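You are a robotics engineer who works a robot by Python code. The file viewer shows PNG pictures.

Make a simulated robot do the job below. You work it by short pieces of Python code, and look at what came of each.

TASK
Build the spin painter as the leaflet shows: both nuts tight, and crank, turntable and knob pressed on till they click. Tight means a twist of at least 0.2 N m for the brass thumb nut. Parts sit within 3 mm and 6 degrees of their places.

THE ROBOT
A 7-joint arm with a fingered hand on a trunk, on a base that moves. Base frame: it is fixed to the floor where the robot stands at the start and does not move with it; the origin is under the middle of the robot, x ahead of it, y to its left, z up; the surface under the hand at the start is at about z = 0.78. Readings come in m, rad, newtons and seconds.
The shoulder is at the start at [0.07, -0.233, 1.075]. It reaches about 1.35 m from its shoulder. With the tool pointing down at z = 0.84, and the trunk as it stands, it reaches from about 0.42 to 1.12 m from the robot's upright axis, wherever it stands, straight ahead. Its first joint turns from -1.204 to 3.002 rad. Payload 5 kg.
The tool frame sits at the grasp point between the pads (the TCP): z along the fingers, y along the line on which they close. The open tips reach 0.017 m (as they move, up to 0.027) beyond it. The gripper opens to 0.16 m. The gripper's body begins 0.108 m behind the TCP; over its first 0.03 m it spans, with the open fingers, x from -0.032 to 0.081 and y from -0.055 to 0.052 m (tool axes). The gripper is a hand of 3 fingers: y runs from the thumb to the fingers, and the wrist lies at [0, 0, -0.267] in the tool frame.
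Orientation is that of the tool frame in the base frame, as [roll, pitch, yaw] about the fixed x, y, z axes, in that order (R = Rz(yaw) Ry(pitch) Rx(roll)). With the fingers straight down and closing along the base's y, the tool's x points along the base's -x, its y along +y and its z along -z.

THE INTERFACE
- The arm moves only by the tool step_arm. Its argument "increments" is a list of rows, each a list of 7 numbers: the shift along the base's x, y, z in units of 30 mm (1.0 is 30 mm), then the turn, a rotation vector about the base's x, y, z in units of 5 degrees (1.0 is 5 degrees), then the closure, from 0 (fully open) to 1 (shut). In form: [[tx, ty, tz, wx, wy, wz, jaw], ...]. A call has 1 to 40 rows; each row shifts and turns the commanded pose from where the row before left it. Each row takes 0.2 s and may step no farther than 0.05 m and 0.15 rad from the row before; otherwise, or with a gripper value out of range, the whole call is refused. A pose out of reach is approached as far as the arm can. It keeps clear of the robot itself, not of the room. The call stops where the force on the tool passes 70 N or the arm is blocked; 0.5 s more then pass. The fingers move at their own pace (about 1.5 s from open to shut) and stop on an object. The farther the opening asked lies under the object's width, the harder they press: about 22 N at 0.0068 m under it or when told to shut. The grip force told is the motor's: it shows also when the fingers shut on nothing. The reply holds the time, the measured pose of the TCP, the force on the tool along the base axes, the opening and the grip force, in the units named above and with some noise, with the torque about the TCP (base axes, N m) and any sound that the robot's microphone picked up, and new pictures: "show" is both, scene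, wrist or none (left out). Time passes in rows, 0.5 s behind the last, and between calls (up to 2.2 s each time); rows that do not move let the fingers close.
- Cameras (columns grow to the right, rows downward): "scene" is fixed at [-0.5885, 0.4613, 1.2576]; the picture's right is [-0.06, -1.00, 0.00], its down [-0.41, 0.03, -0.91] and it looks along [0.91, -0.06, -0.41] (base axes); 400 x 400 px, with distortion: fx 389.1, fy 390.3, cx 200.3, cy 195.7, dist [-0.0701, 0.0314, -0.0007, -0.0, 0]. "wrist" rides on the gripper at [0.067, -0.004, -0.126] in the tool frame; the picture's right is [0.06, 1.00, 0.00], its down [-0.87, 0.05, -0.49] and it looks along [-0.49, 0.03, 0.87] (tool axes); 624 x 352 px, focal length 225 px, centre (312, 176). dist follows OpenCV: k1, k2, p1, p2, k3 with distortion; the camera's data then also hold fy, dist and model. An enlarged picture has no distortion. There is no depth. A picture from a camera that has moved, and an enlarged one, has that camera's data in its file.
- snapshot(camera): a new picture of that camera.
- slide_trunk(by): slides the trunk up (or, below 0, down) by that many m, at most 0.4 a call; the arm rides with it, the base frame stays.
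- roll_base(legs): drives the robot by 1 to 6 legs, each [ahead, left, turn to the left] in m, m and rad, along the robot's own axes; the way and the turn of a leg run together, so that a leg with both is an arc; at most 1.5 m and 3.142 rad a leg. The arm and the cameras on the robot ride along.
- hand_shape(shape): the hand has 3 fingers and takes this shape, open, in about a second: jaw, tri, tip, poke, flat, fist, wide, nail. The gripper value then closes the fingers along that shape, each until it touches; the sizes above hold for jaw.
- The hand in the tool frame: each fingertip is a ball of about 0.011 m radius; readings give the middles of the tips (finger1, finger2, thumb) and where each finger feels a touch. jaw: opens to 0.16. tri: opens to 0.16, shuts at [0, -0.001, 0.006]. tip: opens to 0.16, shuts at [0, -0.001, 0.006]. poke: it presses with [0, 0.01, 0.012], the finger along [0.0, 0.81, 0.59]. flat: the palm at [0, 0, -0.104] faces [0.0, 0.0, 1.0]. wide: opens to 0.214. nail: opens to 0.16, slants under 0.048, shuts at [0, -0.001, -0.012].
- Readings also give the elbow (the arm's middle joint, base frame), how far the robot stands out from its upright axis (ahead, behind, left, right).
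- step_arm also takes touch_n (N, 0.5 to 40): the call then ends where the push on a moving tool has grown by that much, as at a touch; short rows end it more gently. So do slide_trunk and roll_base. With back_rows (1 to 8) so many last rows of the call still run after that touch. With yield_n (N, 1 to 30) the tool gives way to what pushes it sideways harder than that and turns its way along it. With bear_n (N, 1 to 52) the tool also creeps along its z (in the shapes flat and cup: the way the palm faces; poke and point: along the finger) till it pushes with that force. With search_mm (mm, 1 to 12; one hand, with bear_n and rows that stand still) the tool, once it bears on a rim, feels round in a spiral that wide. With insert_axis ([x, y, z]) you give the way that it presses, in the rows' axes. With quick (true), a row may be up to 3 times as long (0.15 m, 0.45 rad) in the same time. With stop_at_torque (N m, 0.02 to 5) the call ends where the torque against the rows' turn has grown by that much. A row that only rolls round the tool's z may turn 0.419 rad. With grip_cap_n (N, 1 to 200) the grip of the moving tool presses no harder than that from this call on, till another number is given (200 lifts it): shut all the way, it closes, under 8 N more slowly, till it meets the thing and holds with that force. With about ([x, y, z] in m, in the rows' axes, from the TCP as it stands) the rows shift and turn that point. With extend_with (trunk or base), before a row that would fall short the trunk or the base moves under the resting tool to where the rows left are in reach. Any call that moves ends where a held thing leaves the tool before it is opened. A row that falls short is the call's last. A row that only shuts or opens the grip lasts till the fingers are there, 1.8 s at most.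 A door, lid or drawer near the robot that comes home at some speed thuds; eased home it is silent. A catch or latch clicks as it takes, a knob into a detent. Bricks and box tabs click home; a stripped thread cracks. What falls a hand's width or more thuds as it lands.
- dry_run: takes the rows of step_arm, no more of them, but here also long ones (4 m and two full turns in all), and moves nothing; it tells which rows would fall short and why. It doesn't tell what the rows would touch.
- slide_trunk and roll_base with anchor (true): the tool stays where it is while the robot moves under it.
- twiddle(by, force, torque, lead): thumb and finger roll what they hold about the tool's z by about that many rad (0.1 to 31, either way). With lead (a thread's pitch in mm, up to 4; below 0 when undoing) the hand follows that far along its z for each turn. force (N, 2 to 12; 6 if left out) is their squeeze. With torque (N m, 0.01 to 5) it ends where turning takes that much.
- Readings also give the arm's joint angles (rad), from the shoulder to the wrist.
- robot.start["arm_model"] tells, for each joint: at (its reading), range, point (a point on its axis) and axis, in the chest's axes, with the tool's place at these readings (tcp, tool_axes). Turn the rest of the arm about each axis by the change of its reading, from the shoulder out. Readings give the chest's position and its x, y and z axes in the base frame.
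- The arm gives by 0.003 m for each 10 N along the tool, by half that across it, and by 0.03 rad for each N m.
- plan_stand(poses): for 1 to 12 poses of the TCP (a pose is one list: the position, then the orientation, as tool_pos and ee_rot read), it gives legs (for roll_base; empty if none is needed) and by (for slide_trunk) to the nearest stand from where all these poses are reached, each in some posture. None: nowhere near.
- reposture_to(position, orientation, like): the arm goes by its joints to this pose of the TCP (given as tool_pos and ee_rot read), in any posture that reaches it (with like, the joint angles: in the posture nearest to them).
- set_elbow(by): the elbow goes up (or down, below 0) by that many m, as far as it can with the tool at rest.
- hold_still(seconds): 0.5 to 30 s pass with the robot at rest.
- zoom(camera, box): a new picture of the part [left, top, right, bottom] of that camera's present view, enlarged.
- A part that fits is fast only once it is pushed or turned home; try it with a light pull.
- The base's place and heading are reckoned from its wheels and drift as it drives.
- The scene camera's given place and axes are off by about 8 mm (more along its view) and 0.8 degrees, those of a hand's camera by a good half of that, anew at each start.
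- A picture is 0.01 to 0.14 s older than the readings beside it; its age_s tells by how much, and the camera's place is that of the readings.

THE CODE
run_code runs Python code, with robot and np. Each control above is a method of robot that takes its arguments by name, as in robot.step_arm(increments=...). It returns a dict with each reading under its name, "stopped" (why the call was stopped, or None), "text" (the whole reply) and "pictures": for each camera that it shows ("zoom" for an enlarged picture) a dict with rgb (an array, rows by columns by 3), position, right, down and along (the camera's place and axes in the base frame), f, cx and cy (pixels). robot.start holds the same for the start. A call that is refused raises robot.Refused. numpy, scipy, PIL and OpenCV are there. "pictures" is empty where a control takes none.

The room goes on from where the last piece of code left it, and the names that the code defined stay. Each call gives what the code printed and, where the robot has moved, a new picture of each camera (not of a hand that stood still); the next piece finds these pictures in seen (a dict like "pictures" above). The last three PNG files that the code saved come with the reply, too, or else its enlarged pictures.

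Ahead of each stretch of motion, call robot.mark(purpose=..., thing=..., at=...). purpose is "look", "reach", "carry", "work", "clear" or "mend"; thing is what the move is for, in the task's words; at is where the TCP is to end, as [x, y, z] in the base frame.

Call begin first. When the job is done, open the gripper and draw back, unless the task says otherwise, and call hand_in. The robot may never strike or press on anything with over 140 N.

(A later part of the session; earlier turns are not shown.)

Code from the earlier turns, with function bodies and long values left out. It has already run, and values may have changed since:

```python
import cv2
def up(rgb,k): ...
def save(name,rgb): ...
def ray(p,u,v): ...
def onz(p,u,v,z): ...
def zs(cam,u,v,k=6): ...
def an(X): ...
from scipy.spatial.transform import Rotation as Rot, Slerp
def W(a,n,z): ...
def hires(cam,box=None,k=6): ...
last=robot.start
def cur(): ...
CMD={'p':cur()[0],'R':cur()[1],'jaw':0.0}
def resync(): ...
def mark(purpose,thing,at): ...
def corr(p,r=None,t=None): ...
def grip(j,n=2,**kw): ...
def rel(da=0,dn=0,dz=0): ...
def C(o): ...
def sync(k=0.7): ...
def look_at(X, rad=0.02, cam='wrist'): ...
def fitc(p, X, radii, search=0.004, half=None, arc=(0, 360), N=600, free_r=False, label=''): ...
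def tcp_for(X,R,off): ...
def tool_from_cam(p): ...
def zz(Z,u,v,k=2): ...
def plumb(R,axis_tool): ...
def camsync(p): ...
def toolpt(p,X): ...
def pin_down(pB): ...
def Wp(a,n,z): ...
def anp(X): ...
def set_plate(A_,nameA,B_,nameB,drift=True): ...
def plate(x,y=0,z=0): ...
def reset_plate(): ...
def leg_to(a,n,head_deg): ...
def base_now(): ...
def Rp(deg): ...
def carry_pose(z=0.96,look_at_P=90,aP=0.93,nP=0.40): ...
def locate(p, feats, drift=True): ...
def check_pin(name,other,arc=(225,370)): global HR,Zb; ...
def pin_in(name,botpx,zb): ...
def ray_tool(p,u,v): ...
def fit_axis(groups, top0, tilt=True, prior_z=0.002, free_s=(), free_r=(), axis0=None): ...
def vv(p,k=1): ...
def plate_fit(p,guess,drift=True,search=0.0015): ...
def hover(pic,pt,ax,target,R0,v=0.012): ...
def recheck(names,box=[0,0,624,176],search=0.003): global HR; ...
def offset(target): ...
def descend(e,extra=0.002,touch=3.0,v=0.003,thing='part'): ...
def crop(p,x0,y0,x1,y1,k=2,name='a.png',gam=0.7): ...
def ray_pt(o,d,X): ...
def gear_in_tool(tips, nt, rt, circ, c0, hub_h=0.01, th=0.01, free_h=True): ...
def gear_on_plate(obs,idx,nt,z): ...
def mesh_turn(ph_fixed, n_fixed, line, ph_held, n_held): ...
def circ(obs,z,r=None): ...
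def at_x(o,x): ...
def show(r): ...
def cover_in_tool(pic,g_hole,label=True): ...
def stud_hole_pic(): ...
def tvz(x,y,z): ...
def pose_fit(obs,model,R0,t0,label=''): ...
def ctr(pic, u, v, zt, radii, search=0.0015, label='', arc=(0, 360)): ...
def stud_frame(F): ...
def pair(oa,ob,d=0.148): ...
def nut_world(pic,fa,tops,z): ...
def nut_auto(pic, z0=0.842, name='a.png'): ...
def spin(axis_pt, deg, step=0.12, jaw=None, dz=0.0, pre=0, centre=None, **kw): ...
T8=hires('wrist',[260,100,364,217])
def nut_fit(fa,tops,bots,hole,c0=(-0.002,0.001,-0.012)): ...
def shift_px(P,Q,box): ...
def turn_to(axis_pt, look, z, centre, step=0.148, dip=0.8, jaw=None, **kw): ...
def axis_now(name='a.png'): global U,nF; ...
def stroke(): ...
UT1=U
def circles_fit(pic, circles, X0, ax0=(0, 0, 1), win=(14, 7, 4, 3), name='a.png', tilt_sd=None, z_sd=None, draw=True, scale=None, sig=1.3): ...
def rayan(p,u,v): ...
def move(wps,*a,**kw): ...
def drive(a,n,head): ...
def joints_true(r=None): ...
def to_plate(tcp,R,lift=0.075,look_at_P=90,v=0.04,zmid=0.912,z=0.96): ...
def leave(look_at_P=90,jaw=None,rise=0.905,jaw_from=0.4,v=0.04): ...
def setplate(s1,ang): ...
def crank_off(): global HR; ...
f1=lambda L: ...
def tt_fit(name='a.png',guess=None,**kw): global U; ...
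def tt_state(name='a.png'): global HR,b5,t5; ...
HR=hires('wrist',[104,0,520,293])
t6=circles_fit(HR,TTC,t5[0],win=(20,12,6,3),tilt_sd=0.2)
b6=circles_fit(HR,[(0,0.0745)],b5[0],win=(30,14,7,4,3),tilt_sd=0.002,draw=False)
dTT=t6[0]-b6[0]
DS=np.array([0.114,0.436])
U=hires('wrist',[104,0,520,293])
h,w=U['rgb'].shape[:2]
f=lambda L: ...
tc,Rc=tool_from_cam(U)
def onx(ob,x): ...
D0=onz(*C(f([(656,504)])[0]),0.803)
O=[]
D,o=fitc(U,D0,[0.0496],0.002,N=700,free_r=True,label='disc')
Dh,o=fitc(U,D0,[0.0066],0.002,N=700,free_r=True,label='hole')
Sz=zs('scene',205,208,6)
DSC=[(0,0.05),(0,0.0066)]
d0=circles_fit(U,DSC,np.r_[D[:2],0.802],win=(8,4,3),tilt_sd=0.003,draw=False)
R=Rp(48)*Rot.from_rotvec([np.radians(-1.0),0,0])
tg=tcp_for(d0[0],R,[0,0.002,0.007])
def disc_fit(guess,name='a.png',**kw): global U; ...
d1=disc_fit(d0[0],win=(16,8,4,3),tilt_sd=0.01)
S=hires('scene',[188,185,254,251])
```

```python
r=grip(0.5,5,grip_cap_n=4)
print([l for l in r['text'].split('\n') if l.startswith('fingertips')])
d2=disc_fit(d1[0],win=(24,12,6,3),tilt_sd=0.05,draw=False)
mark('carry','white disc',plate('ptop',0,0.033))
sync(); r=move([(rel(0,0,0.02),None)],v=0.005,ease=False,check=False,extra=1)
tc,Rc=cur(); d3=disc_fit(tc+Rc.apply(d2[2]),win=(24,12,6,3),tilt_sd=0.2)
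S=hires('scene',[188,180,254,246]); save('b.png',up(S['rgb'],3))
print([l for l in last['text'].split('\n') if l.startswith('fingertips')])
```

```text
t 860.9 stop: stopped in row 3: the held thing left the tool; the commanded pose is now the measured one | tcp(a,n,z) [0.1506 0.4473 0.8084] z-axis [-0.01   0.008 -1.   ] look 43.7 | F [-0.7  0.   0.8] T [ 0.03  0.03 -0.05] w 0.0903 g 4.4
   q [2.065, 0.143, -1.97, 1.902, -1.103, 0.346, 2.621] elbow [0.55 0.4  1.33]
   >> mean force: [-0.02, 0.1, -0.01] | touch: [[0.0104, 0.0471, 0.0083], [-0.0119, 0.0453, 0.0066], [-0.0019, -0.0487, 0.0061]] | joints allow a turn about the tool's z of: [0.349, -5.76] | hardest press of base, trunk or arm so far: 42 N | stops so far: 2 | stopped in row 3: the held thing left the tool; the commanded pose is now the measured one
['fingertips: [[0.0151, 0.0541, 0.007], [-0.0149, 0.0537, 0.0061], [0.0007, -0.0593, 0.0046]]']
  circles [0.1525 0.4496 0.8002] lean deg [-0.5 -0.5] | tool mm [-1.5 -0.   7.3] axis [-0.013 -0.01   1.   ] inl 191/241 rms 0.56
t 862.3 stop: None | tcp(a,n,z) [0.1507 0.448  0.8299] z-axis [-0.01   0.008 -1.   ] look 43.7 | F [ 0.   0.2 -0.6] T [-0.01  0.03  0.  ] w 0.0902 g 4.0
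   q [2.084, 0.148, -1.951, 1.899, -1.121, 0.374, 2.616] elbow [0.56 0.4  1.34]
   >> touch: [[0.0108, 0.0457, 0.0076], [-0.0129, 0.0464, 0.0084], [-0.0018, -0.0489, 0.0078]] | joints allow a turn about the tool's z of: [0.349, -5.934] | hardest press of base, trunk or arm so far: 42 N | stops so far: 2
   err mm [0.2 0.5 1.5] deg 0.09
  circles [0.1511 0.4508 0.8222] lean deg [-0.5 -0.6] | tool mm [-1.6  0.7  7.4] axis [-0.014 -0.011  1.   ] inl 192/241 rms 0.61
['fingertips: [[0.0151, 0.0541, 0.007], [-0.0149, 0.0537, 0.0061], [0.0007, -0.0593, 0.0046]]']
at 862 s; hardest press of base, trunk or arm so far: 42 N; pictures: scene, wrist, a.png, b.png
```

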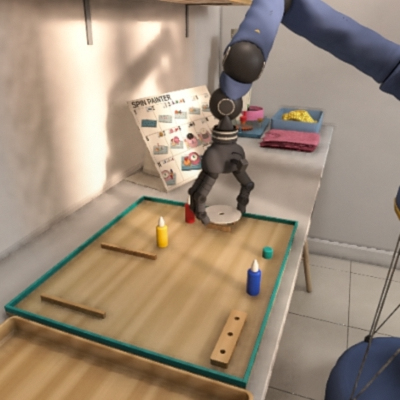

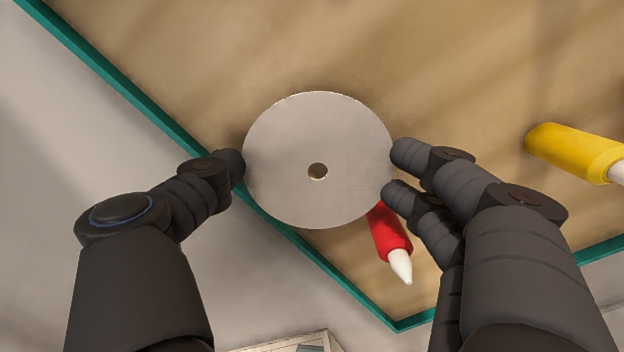

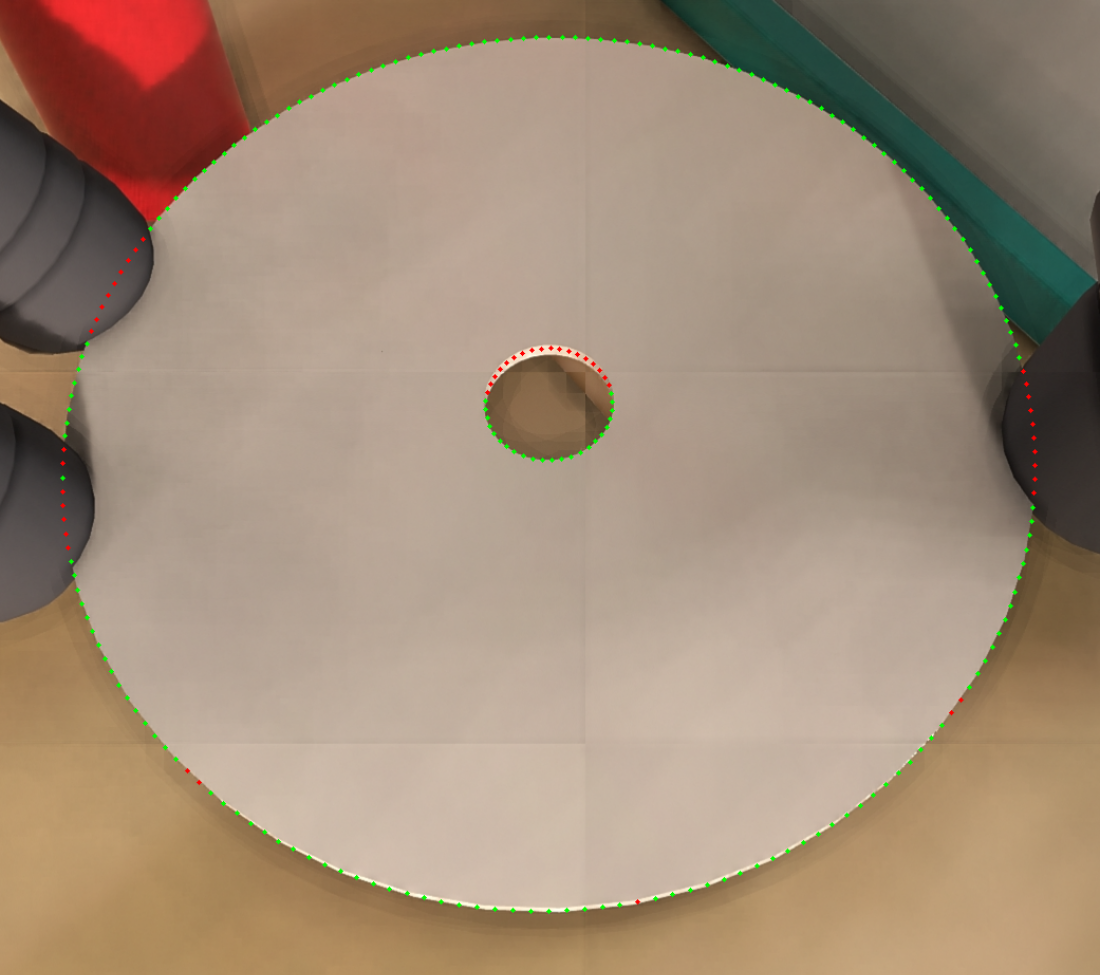

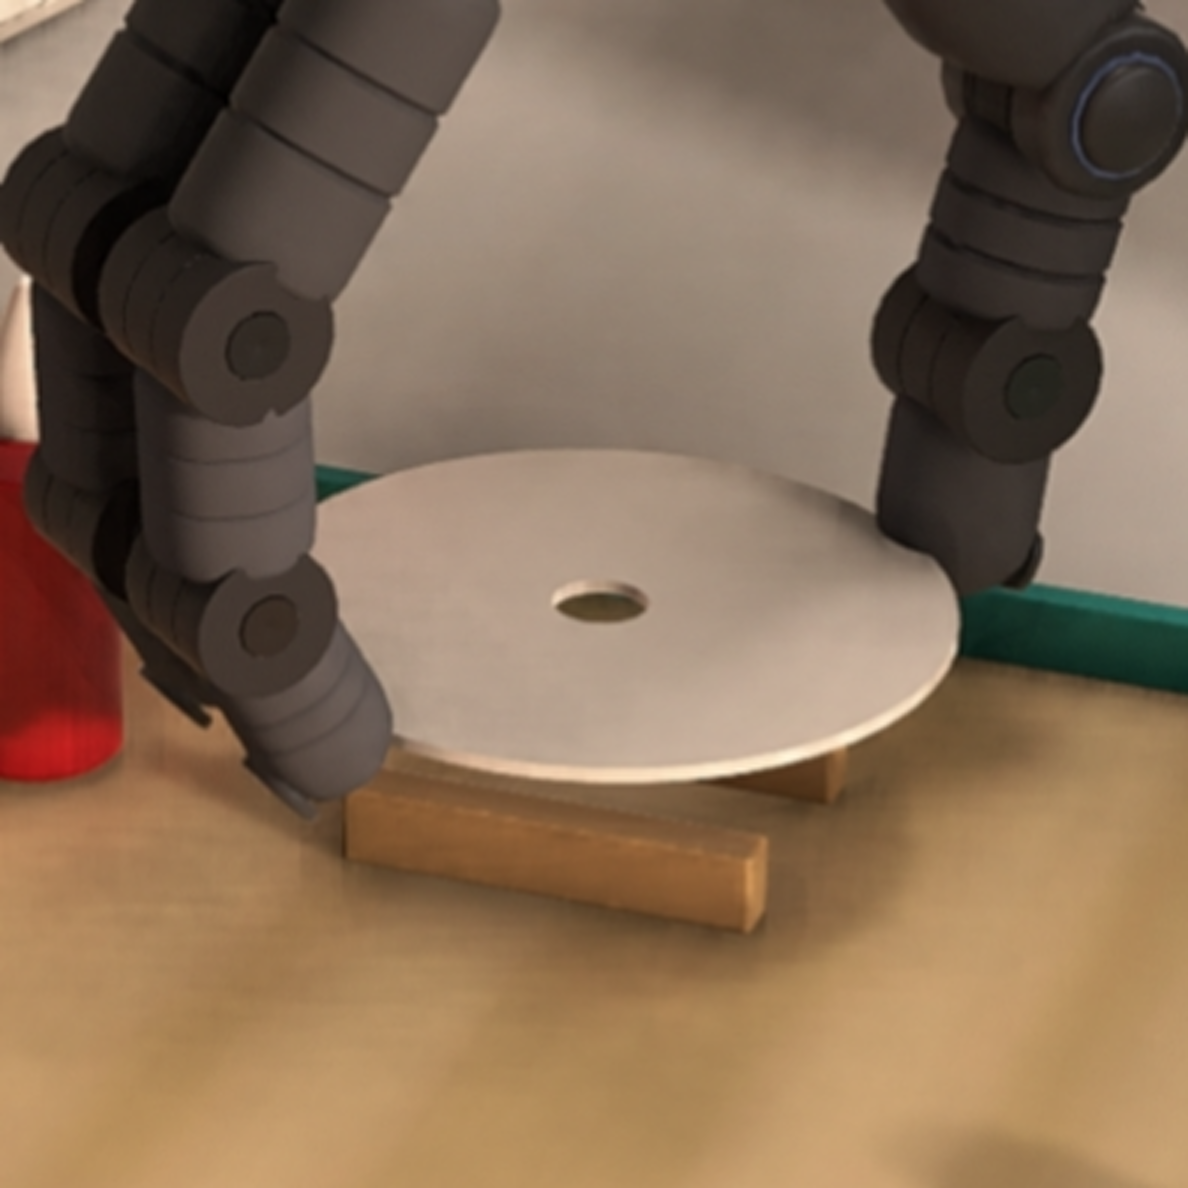

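```python
ds_ax=np.array([-0.004,-0.016,1.0]); ds_pt=d3[2]
reset_plate(); R=plumb(Rp(104),ds_ax)
tg=tcp_for(plate('ptop',0,0.0445),R,ds_pt); print(anp(tg))
r=to_plate(tg,R,lift=0.085,look_at_P=45,v=0.03,zmid=0.914)
U=hires('wrist',[104,0,520,293])
save('b.png',cv2.resize(U['rgb'][::-1,::-1],(1400,986),interpolation=cv2.INTER_AREA))
tc,Rc=tool_from_cam(U)
d4=circles_fit(U,DSC,tc+Rc.apply(d3[2]),win=(24,12,6,3),tilt_sd=0.2)
```

```text
[1.1908 0.6426 0.9064]
t 865.8 stop: None | tcp(a,n,z) [0.4545 0.3988 0.9603] z-axis [-0.002  0.003 -1.   ] look 67.3 | F [-0.3 -0.  -0.2] T [0.   0.   0.01] w 0.0897 g 4.1
   q [2.402, 0.691, -2.039, 2.243, -1.26, 0.538, 1.951] elbow [0.85 0.24 1.4 ]
   >> touch: [[0.0107, 0.0462, 0.0078], [-0.0131, 0.0452, 0.0081], [-0.0019, -0.0493, 0.0072]] | joints allow a turn about the tool's z of: [1.047, -4.887] | hardest press of base, trunk or arm so far: 42 N | stops so far: 2
   err mm [0.4 0.6 0.3] deg 0.25
t 867.9 stop: None | tcp(a,n,z) [0.9038 0.3355 0.9595] z-axis [-0.001  0.003 -1.   ] look 40.6 | F [ 0.6 -0.4 -0.4] T [-0.01  0.03  0.03] w 0.0897 g 3.5
   q [2.402, 0.691, -2.04, 2.243, -1.262, 0.538, 1.951] elbow [1.18 0.01 1.41]
   >> touch: [[0.0107, 0.0456, 0.0072], [-0.0127, 0.0457, 0.0076], [-0.0016, -0.0494, 0.0077]] | hardest press of base, trunk or arm so far: 42 N | stops so far: 2
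   base [ 0.5158 -0.1227] 67.3
t 872.3 stop: None | tcp(a,n,z) [1.24   0.5688 0.9063] z-axis [-0.014 -0.008 -1.   ] look 99.9 | F [0.6 0.2 0.2] T [ 0.02 -0.01 -0.01] w 0.0896 g 4.2
   q [2.178, 0.536, -2.405, 1.267, -1.262, 0.641, 0.042] elbow [1.16 0.14 1.34]
   >> touch: [[0.0111, 0.0455, 0.0083], [-0.0135, 0.0461, 0.0078], [-0.0016, -0.049, 0.0073]] | joints allow a turn about the tool's z of: [2.967, -3.142] | hardest press of base, trunk or arm so far: 42 N | stops so far: 2
   err mm [-0.4  0.6 -0.1] deg 0.15
   forearm end [1.14  0.625 1.252]
  circles [1.2398 0.5706 0.8964] lean deg [0.2 0.1] | tool mm [-2.2  0.9  8.2] axis [-0.006 -0.011  1.   ] inl 137/241 rms 0.72
at 872 s; hardest press of base, trunk or arm so far: 42 N; pictures: scene, wrist, b.png, a.png
```

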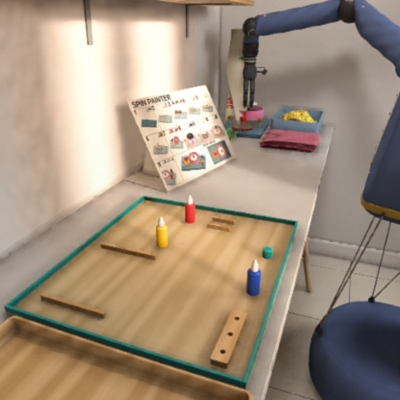

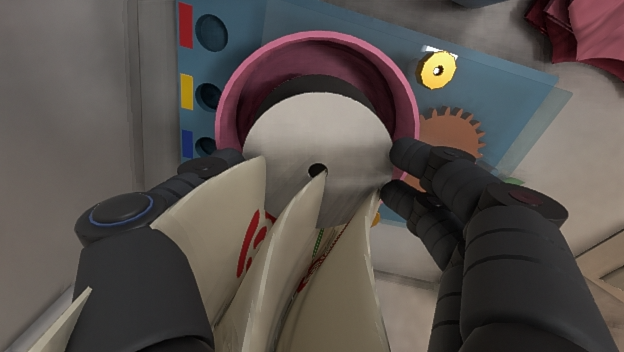

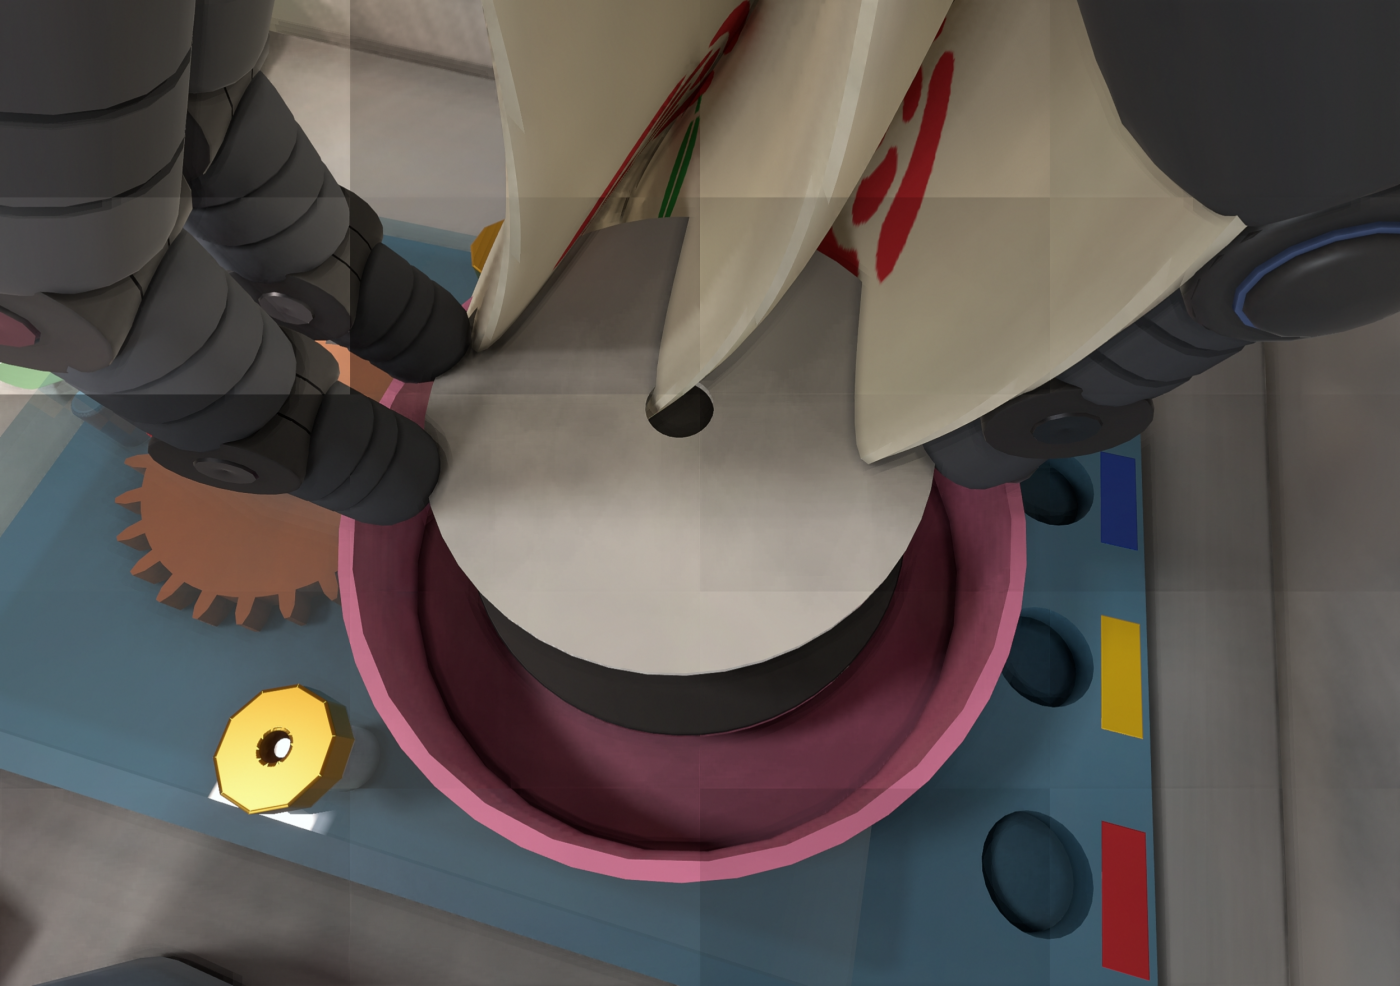

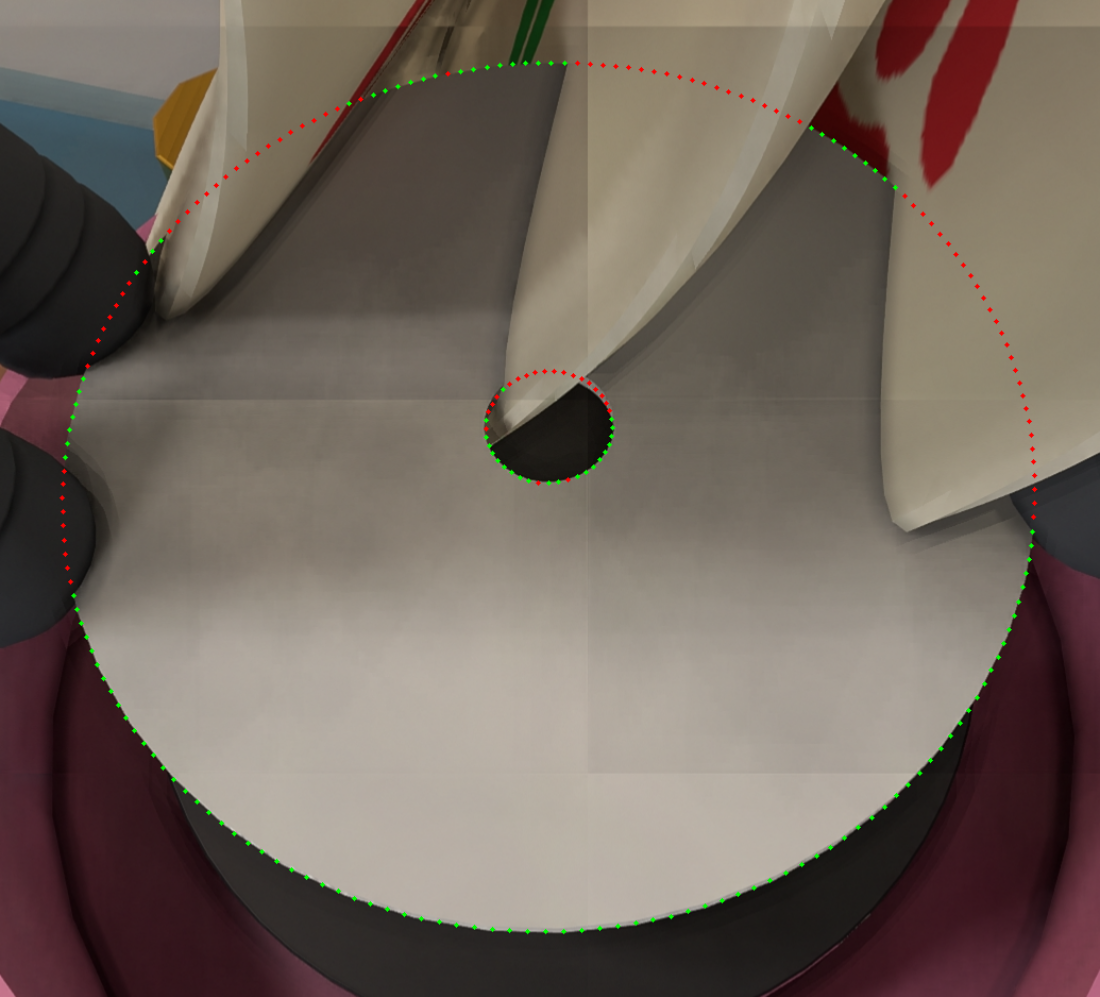

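```python
b7=circles_fit(U,[(0,0.0745)],np.r_[plate('s3')[:2],0.8725],win=(40,20,10,5,3),tilt_sd=0.002,name='a.png')
T7,o=fitc(U,b7[0]+dTT,[0.052],0.002,N=800,arc=(215,345),label='turntable')
F={};O=[o]
for k in ('red','yel','blue'):
    F[k],o=fitc(U,plate(k),[0.0138],0.005,N=400,label=k)
F['og'],o=fitc(U,plate('og'),[0.0435],0.004,N=800,arc=(190,320),label='root'); O.append(o)
save('b.png',cv2.resize(np.hstack(O),(1400,700)))
locate(U,F)
print('tt-bowl',(an(T7-b7[0])*1000).round(1),(an(dTT)*1000).round(1))
```

```text
circles [1.2412 0.5697 0.871 ] lean deg [-0.  0.] | tool mm [-1.3 -0.7 33.6] axis [-0.007 -0.015  1.   ] inl 43/200 rms 0.71
  fit turntable [1.2413 0.567  0.8565] off mm [-0.4 -4.8] score 0.94 r x1.000
  fit red [1.3454 0.5106 0.8   ] off mm [ 0.9 -3.5] score 0.95 r x1.000
  fit yel [1.3464 0.5652 0.8   ] off mm [ 1.6 -3.8] score 0.63 r x1.000
  fit blue [1.3474 0.62   0.8   ] off mm [ 2.3 -4.1] score 0.49 r x1.000
  fit root [1.1093 0.5689 0.8105] off mm [ 2.  -1.4] score 0.49 r x1.000
  plate s1 [1.1091 0.5691 0.8001] angle -0.90 res mm [0.25 0.04 0.2  0.11]
tt-bowl [  0.1  -2.7 -14.5] [  0.5   2.1 -14.5]
at 872 s; hardest press of base, trunk or arm so far: 42 N; pictures: a.png, b.png
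```

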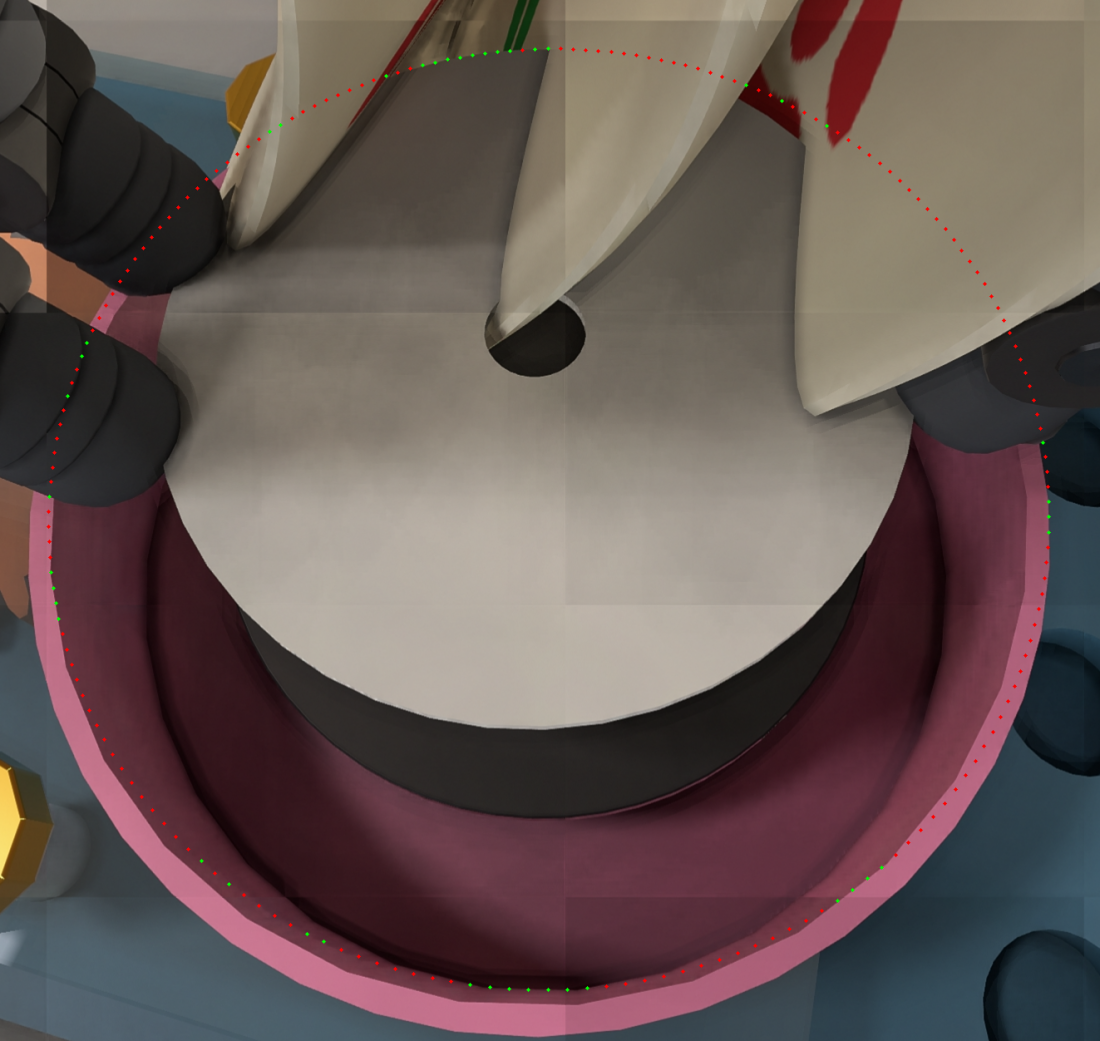

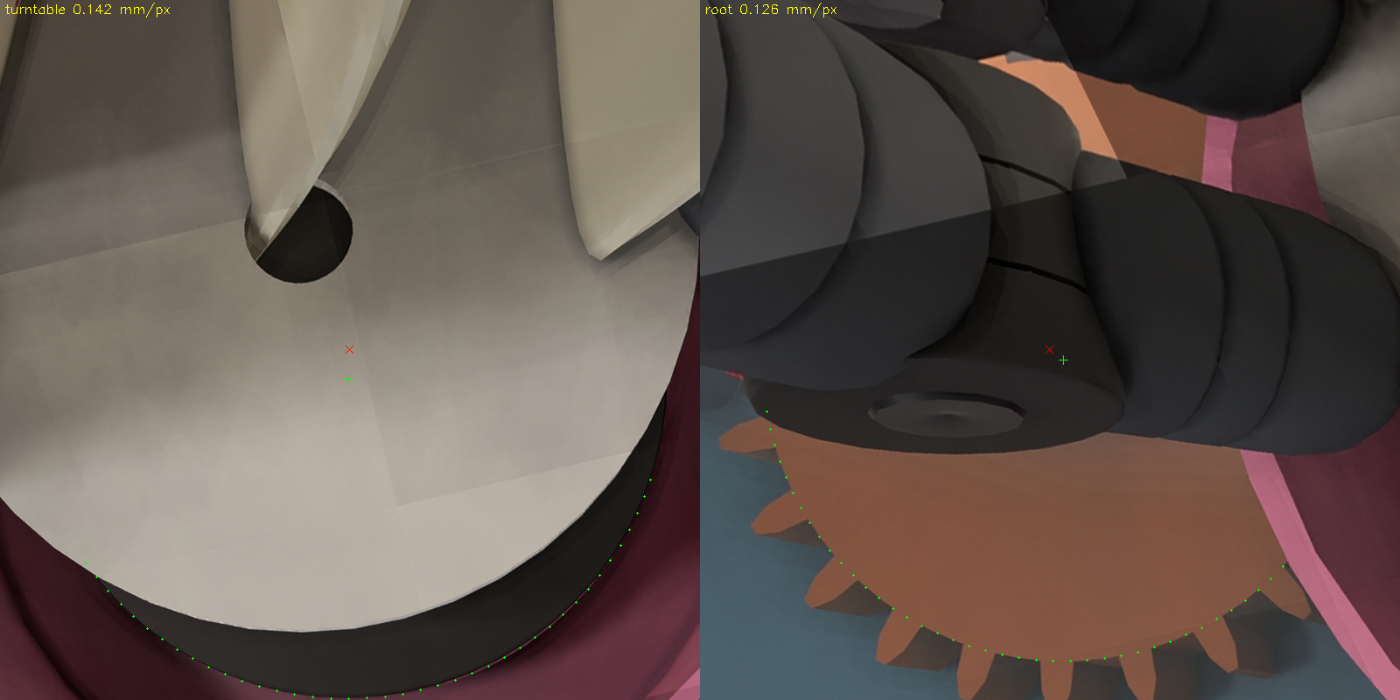

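```python
b7=circles_fit(U,[(0,0.0745)],np.r_[(T7-dTT)[:2],0.8722],win=(10,5,3),tilt_sd=0.002,name='b.png')
print('tt-bowl',(an(T7-b7[0])*1000).round(1))
SP=np.r_[T7[:2],b7[0][2]+0.0035]
ds_pt=d4[2]+[0,0,0.002]; ds_ax=(d4[3]+ds_ax)/2
CMD['p'],CMD['R']=tool_from_cam(U); R=plumb(CMD['R'],ds_ax)
r=move([(tcp_for(SP+[0,0,0.012],R,ds_pt),R),(tcp_for(SP+[0,0,0.0035],R,ds_pt),R)],v=0.005,blend=0.004,touch_n=2,extra=1)
def ds_state():
    global HR,d5,b8,T8
    HR=hires('wrist',[104,0,520,293]); tc,Rc=tool_from_cam(HR); CMD['p'],CMD['R']=tc,Rc
    d5=circles_fit(HR,DSC,tc+Rc.apply(d4[2]),win=(12,6,3),tilt_sd=0.02,draw=False)
    b8=circles_fit(HR,[(0,0.0745)],b7[0],win=(16,8,4,3),tilt_sd=0.002,name='b.png')
    T8,o=fitc(HR,np.r_[(b8[0]+dTT)[:2],b8[0][2]-0.0145],[0.052],0.002,N=800,arc=(240,320),label='turntable')
    print('  disc underside - rim z %.1f'%((d5[0][2]-0.002-b8[0][2])*1000),' disc - tt',(an(d5[0]-T8)[:2]*1000).round(1),' disc - (bowl+dTT)',(an(d5[0]-b8[0]-dTT)[:2]*1000).round(1))
    z=look_at(d5[0],0.008); im=z['rgb'][::-1,::-1].astype(float); save('a.png',(255*np.clip(im/200,0,1)**0.45).astype(np.uint8).repeat(2,0).repeat(2,1)); return z
Z=ds_state()
```

```text
circles [1.241  0.5649 0.8722] lean deg [ 0. -0.] | tool mm [ 3.4  0.4 32.4] axis [-0.007 -0.014  1.   ] inl 110/200 rms 0.59
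tt-bowl [  0.3   2.1 -15.7]
t 873.7 stop: None | tcp(a,n,z) [1.2419 0.5648 0.8906] z-axis [-0.018 -0.001 -1.   ] look 99.8 | F [-0.1 -0.7  0. ] T [ 0.01  0.   -0.01] w 0.0896 g 4.2
   q [2.166, 0.557, -2.395, 1.29, -1.244, 0.616, 0.056] elbow [1.17 0.13 1.33]
   >> touch: [[0.0095, 0.0457, 0.0086], [-0.0128, 0.0457, 0.0076], [-0.0014, -0.0489, 0.0071]] | joints allow a turn about the tool's z of: [2.967, -3.142] | hardest press of base, trunk or arm so far: 42 N | stops so far: 2
   err mm [-0.8 -0.3  1.2] deg 0.48
  circles [1.2409 0.568  0.8822] lean deg [ 0.3 -0.5] | tool mm [-2.2  0.9  8.2] axis [-0.007 -0.011  1.   ] inl 141/241 rms 0.62
  circles [1.2401 0.5659 0.8733] lean deg [ 0. -0.] | tool mm [-0.2  2.  17. ] axis [ 0.002 -0.016  1.   ] inl 111/200 rms 0.66
  fit turntable [1.2403 0.568  0.8588] off mm [-0.3 -0. ] score 0.96 r x1.000
  disc underside - rim z 6.8  disc - tt [0.7 0.1]  disc - (bowl+dTT) [0.4 0. ]
at 874 s; hardest press of base, trunk or arm so far: 42 N; pictures: scene, wrist, b.png, a.png
```

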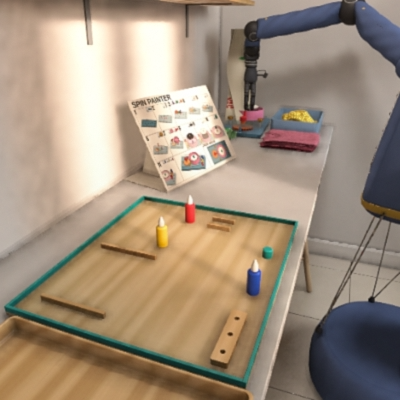

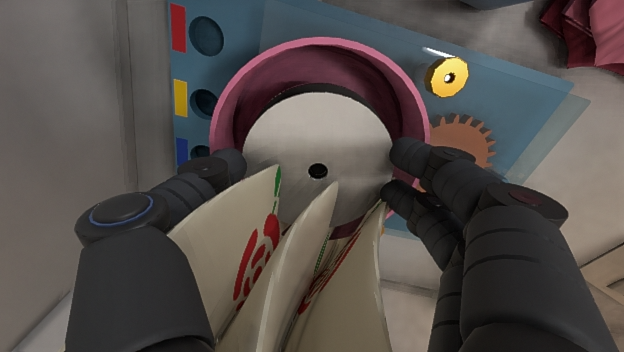

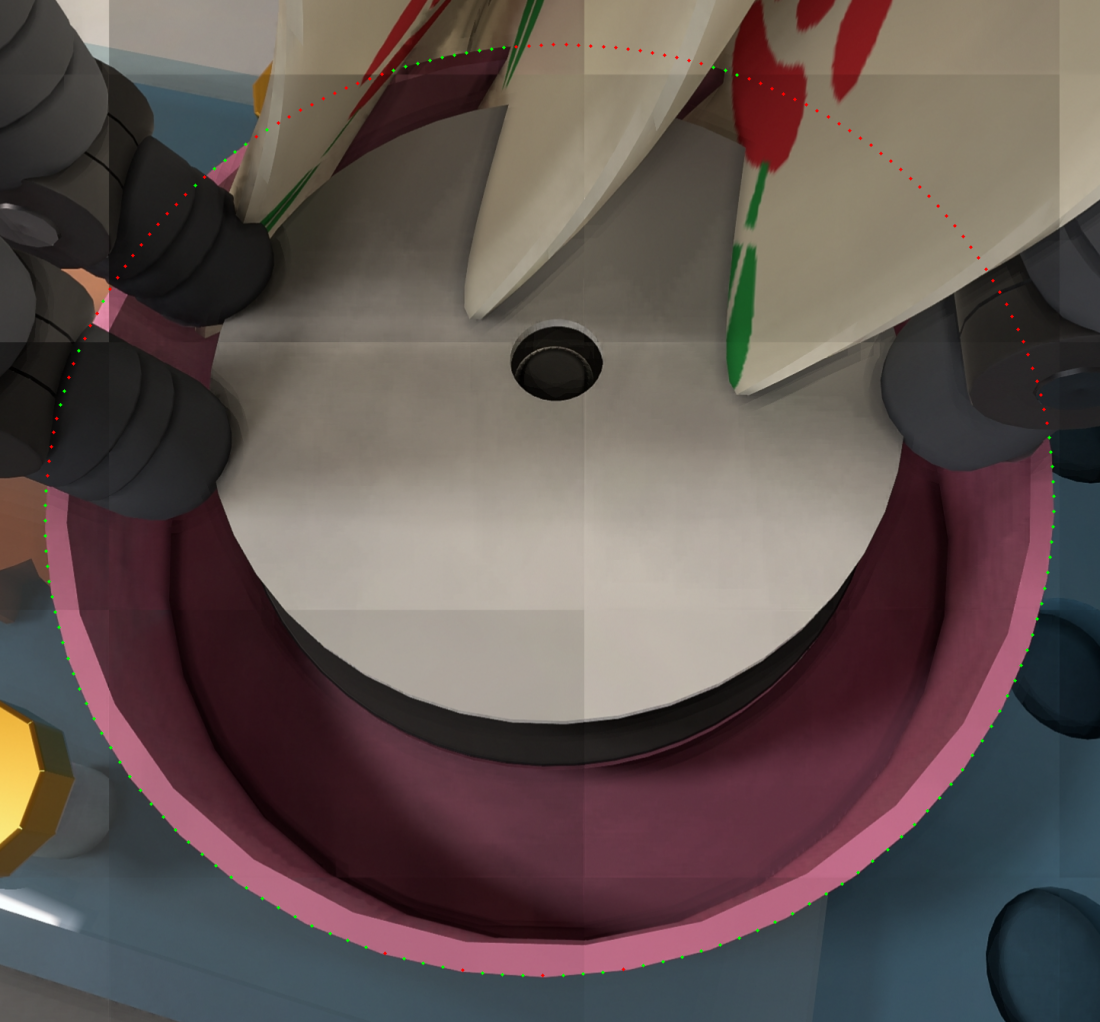

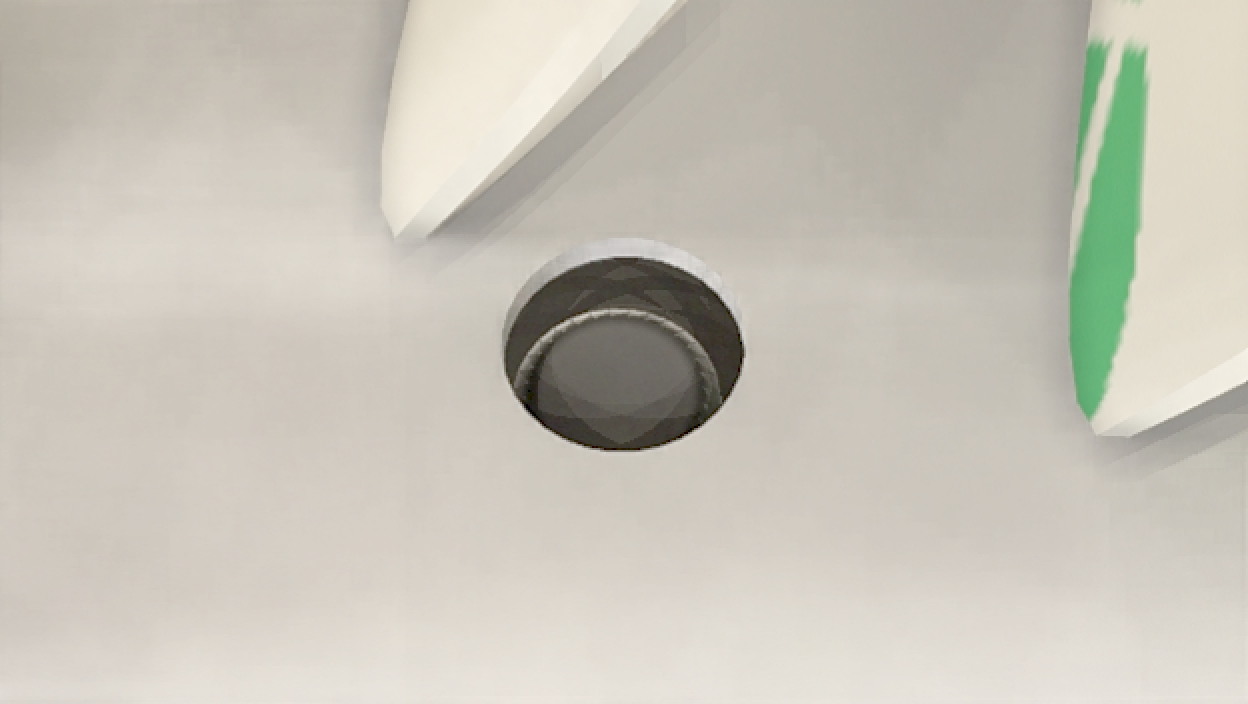

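```python
h,w=Z['rgb'].shape[:2]; fz=lambda L:[(Z,w-1-(u/2-.25),h-1-(v/2-.25)) for u,v in L]
zs_=b8[0][2]+0.0025
Sp,rs=circ(fz([(513,388),(528,352),(565,321),(620,308),(672,320),(705,353),(722,398)]),zs_); 
Hh,rh=circ(fz([(502,345),(520,290),(565,252),(625,237),(690,256),(735,300),(746,345),(725,400),(680,438),(620,451),(560,437),(518,398)]),d5[0][2])
print(an(Sp),rs,an(Hh),rh,(an(Sp-Hh)*1000).round(2), (an(Hh-d5[0])*1000).round(2))
e=(Sp-Hh)*[1,1,0]; p=CMD['p'].copy(); z0=p[2]
mark('work','white disc',p+e-[0,0,0.0055])
r=move([(p+e-[0,0,0.001],None),(p+e-[0,0,0.0052],None)],v=0.001,blend=0,ease=False,touch_n=1.5,check=False)
Z=ds_state()
```

```text
[1.2403 0.5679 0.8758] 0.006023175256087765 [1.2409 0.5683 0.8822] 0.006740303546148111 [-0.53 -0.4  -6.31] [-0.07  0.32  0.  ]
t 875.4 stop: None | tcp(a,n,z) [1.2415 0.5664 0.8864] z-axis [-0.018 -0.001 -1.   ] look 99.8 | F [-0.1 -0.6  0.2] T [ 0.02 -0.    0.  ] w 0.0896 g 4.3
   q [2.159, 0.56, -2.393, 1.293, -1.239, 0.611, 0.061] elbow [1.17 0.13 1.33]
   >> touch: [[0.0111, 0.0462, 0.0084], [-0.0138, 0.046, 0.0073], [-0.0016, -0.0491, 0.0066]] | joints allow a turn about the tool's z of: [2.967, -3.142] | hardest press of base, trunk or arm so far: 42 N | stops so far: 2
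   err mm [-0.3  0.9  1.3] deg 0.11
  circles [1.2408 0.5672 0.8768] lean deg [ 0.3 -0.5] | tool mm [-2.3  0.9  8.2] axis [-0.007 -0.012  1.   ] inl 144/241 rms 0.68
  circles [1.2406 0.5651 0.8733] lean deg [ 0. -0.] | tool mm [-0.2  1.4 11.7] axis [ 0.003 -0.015  1.   ] inl 107/200 rms 0.66
  fit turntable [1.2408 0.5672 0.8588] off mm [-0.3 -0. ] score 0.94 r x1.000
  disc underside - rim z 1.5  disc - tt [-0.  0.]  disc - (bowl+dTT) [-0.3 -0. ]
at 875 s; hardest press of base, trunk or arm so far: 42 N; pictures: scene, wrist, b.png, a.png
```

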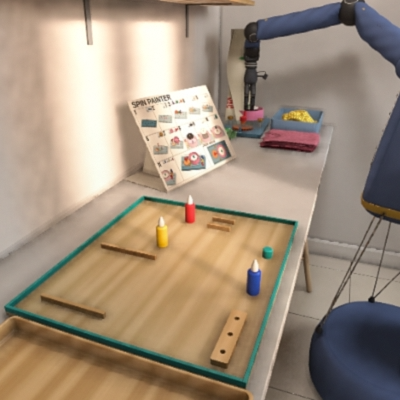

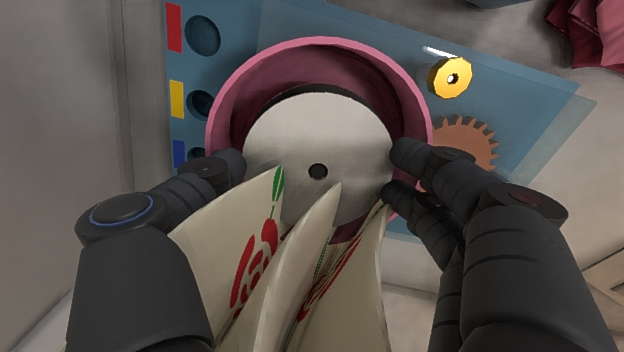

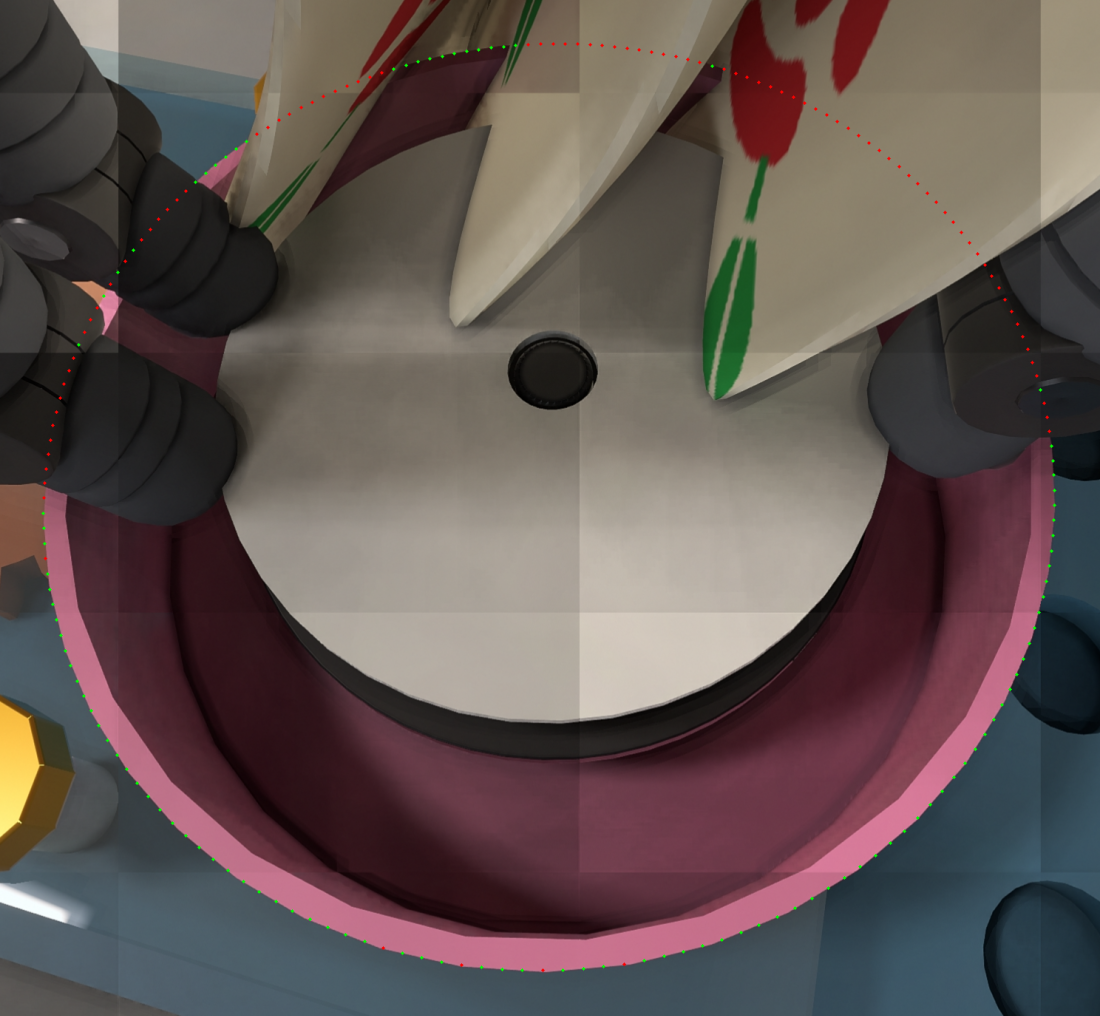

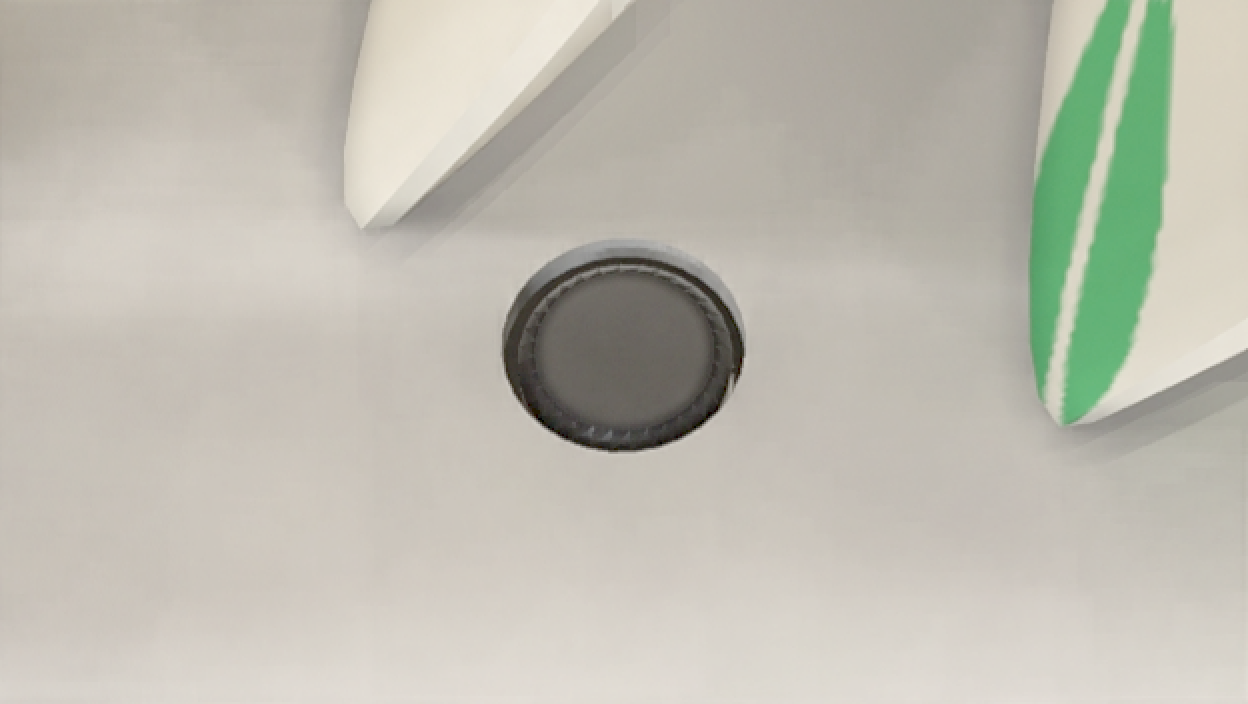

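```python
mark('clear','white disc',CMD['p']+[0,0,0.022])
rows=[[0,0,-0.0005/0.03,0,0,0,0.40],[0,0,0.002/0.03,0,0,0,0.40],[0,0,0.008/0.03,0,0,0,0.40],[0,0,0.009/0.03,0,0,0,0.40],[0,0,0.004/0.03,0,0,0,0.40]]
r=show(robot.step_arm(increments=rows)); CMD['jaw']=0.40; resync()
U=hires('wrist',[104,0,520,293])
b9=circles_fit(U,[(0,0.0745)],b8[0],win=(16,8,4,3),tilt_sd=0.002,draw=False)
d6=circles_fit(U,DSC,b9[0]+dTT+[0,0,0.002],win=(6,4,3),tilt_sd=0.05)
print('disc - rim',(an(d6[0]-b9[0])*1000).round(1))
save('b.png',cv2.resize(U['rgb'][::-1,::-1],(1400,986),interpolation=cv2.INTER_AREA))
```

```text
t 877.2 stop: None | tcp(a,n,z) [1.2416 0.5642 0.9081] z-axis [-0.018 -0.001 -1.   ] look 99.8 | F [-0.5 -1.1 -0.4] T [0.01 0.02 0.01] w 0.0955 g 0.1
   q [2.182, 0.553, -2.393, 1.279, -1.267, 0.63, 0.04] elbow [1.17 0.13 1.34]
   >> joints allow a turn about the tool's z of: [2.967, -2.967] | hardest press of base, trunk or arm so far: 42 N | stops so far: 2
  circles [1.2396 0.5638 0.8735] lean deg [ 0. -0.] | tool mm [-0.7  1.3 33.9] axis [ 0.001 -0.015  1.   ] inl 114/200 rms 0.58
  circles [1.2394 0.5659 0.8609] lean deg [ 0.  -0.3] | tool mm [-2.8  1.  46.5] axis [-0.004 -0.015  1.   ] inl 169/241 rms 0.41
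disc - rim [ -0.3   2.1 -12.6]
at 877 s; hardest press of base, trunk or arm so far: 42 N; pictures: scene, wrist, a.png, b.png
```

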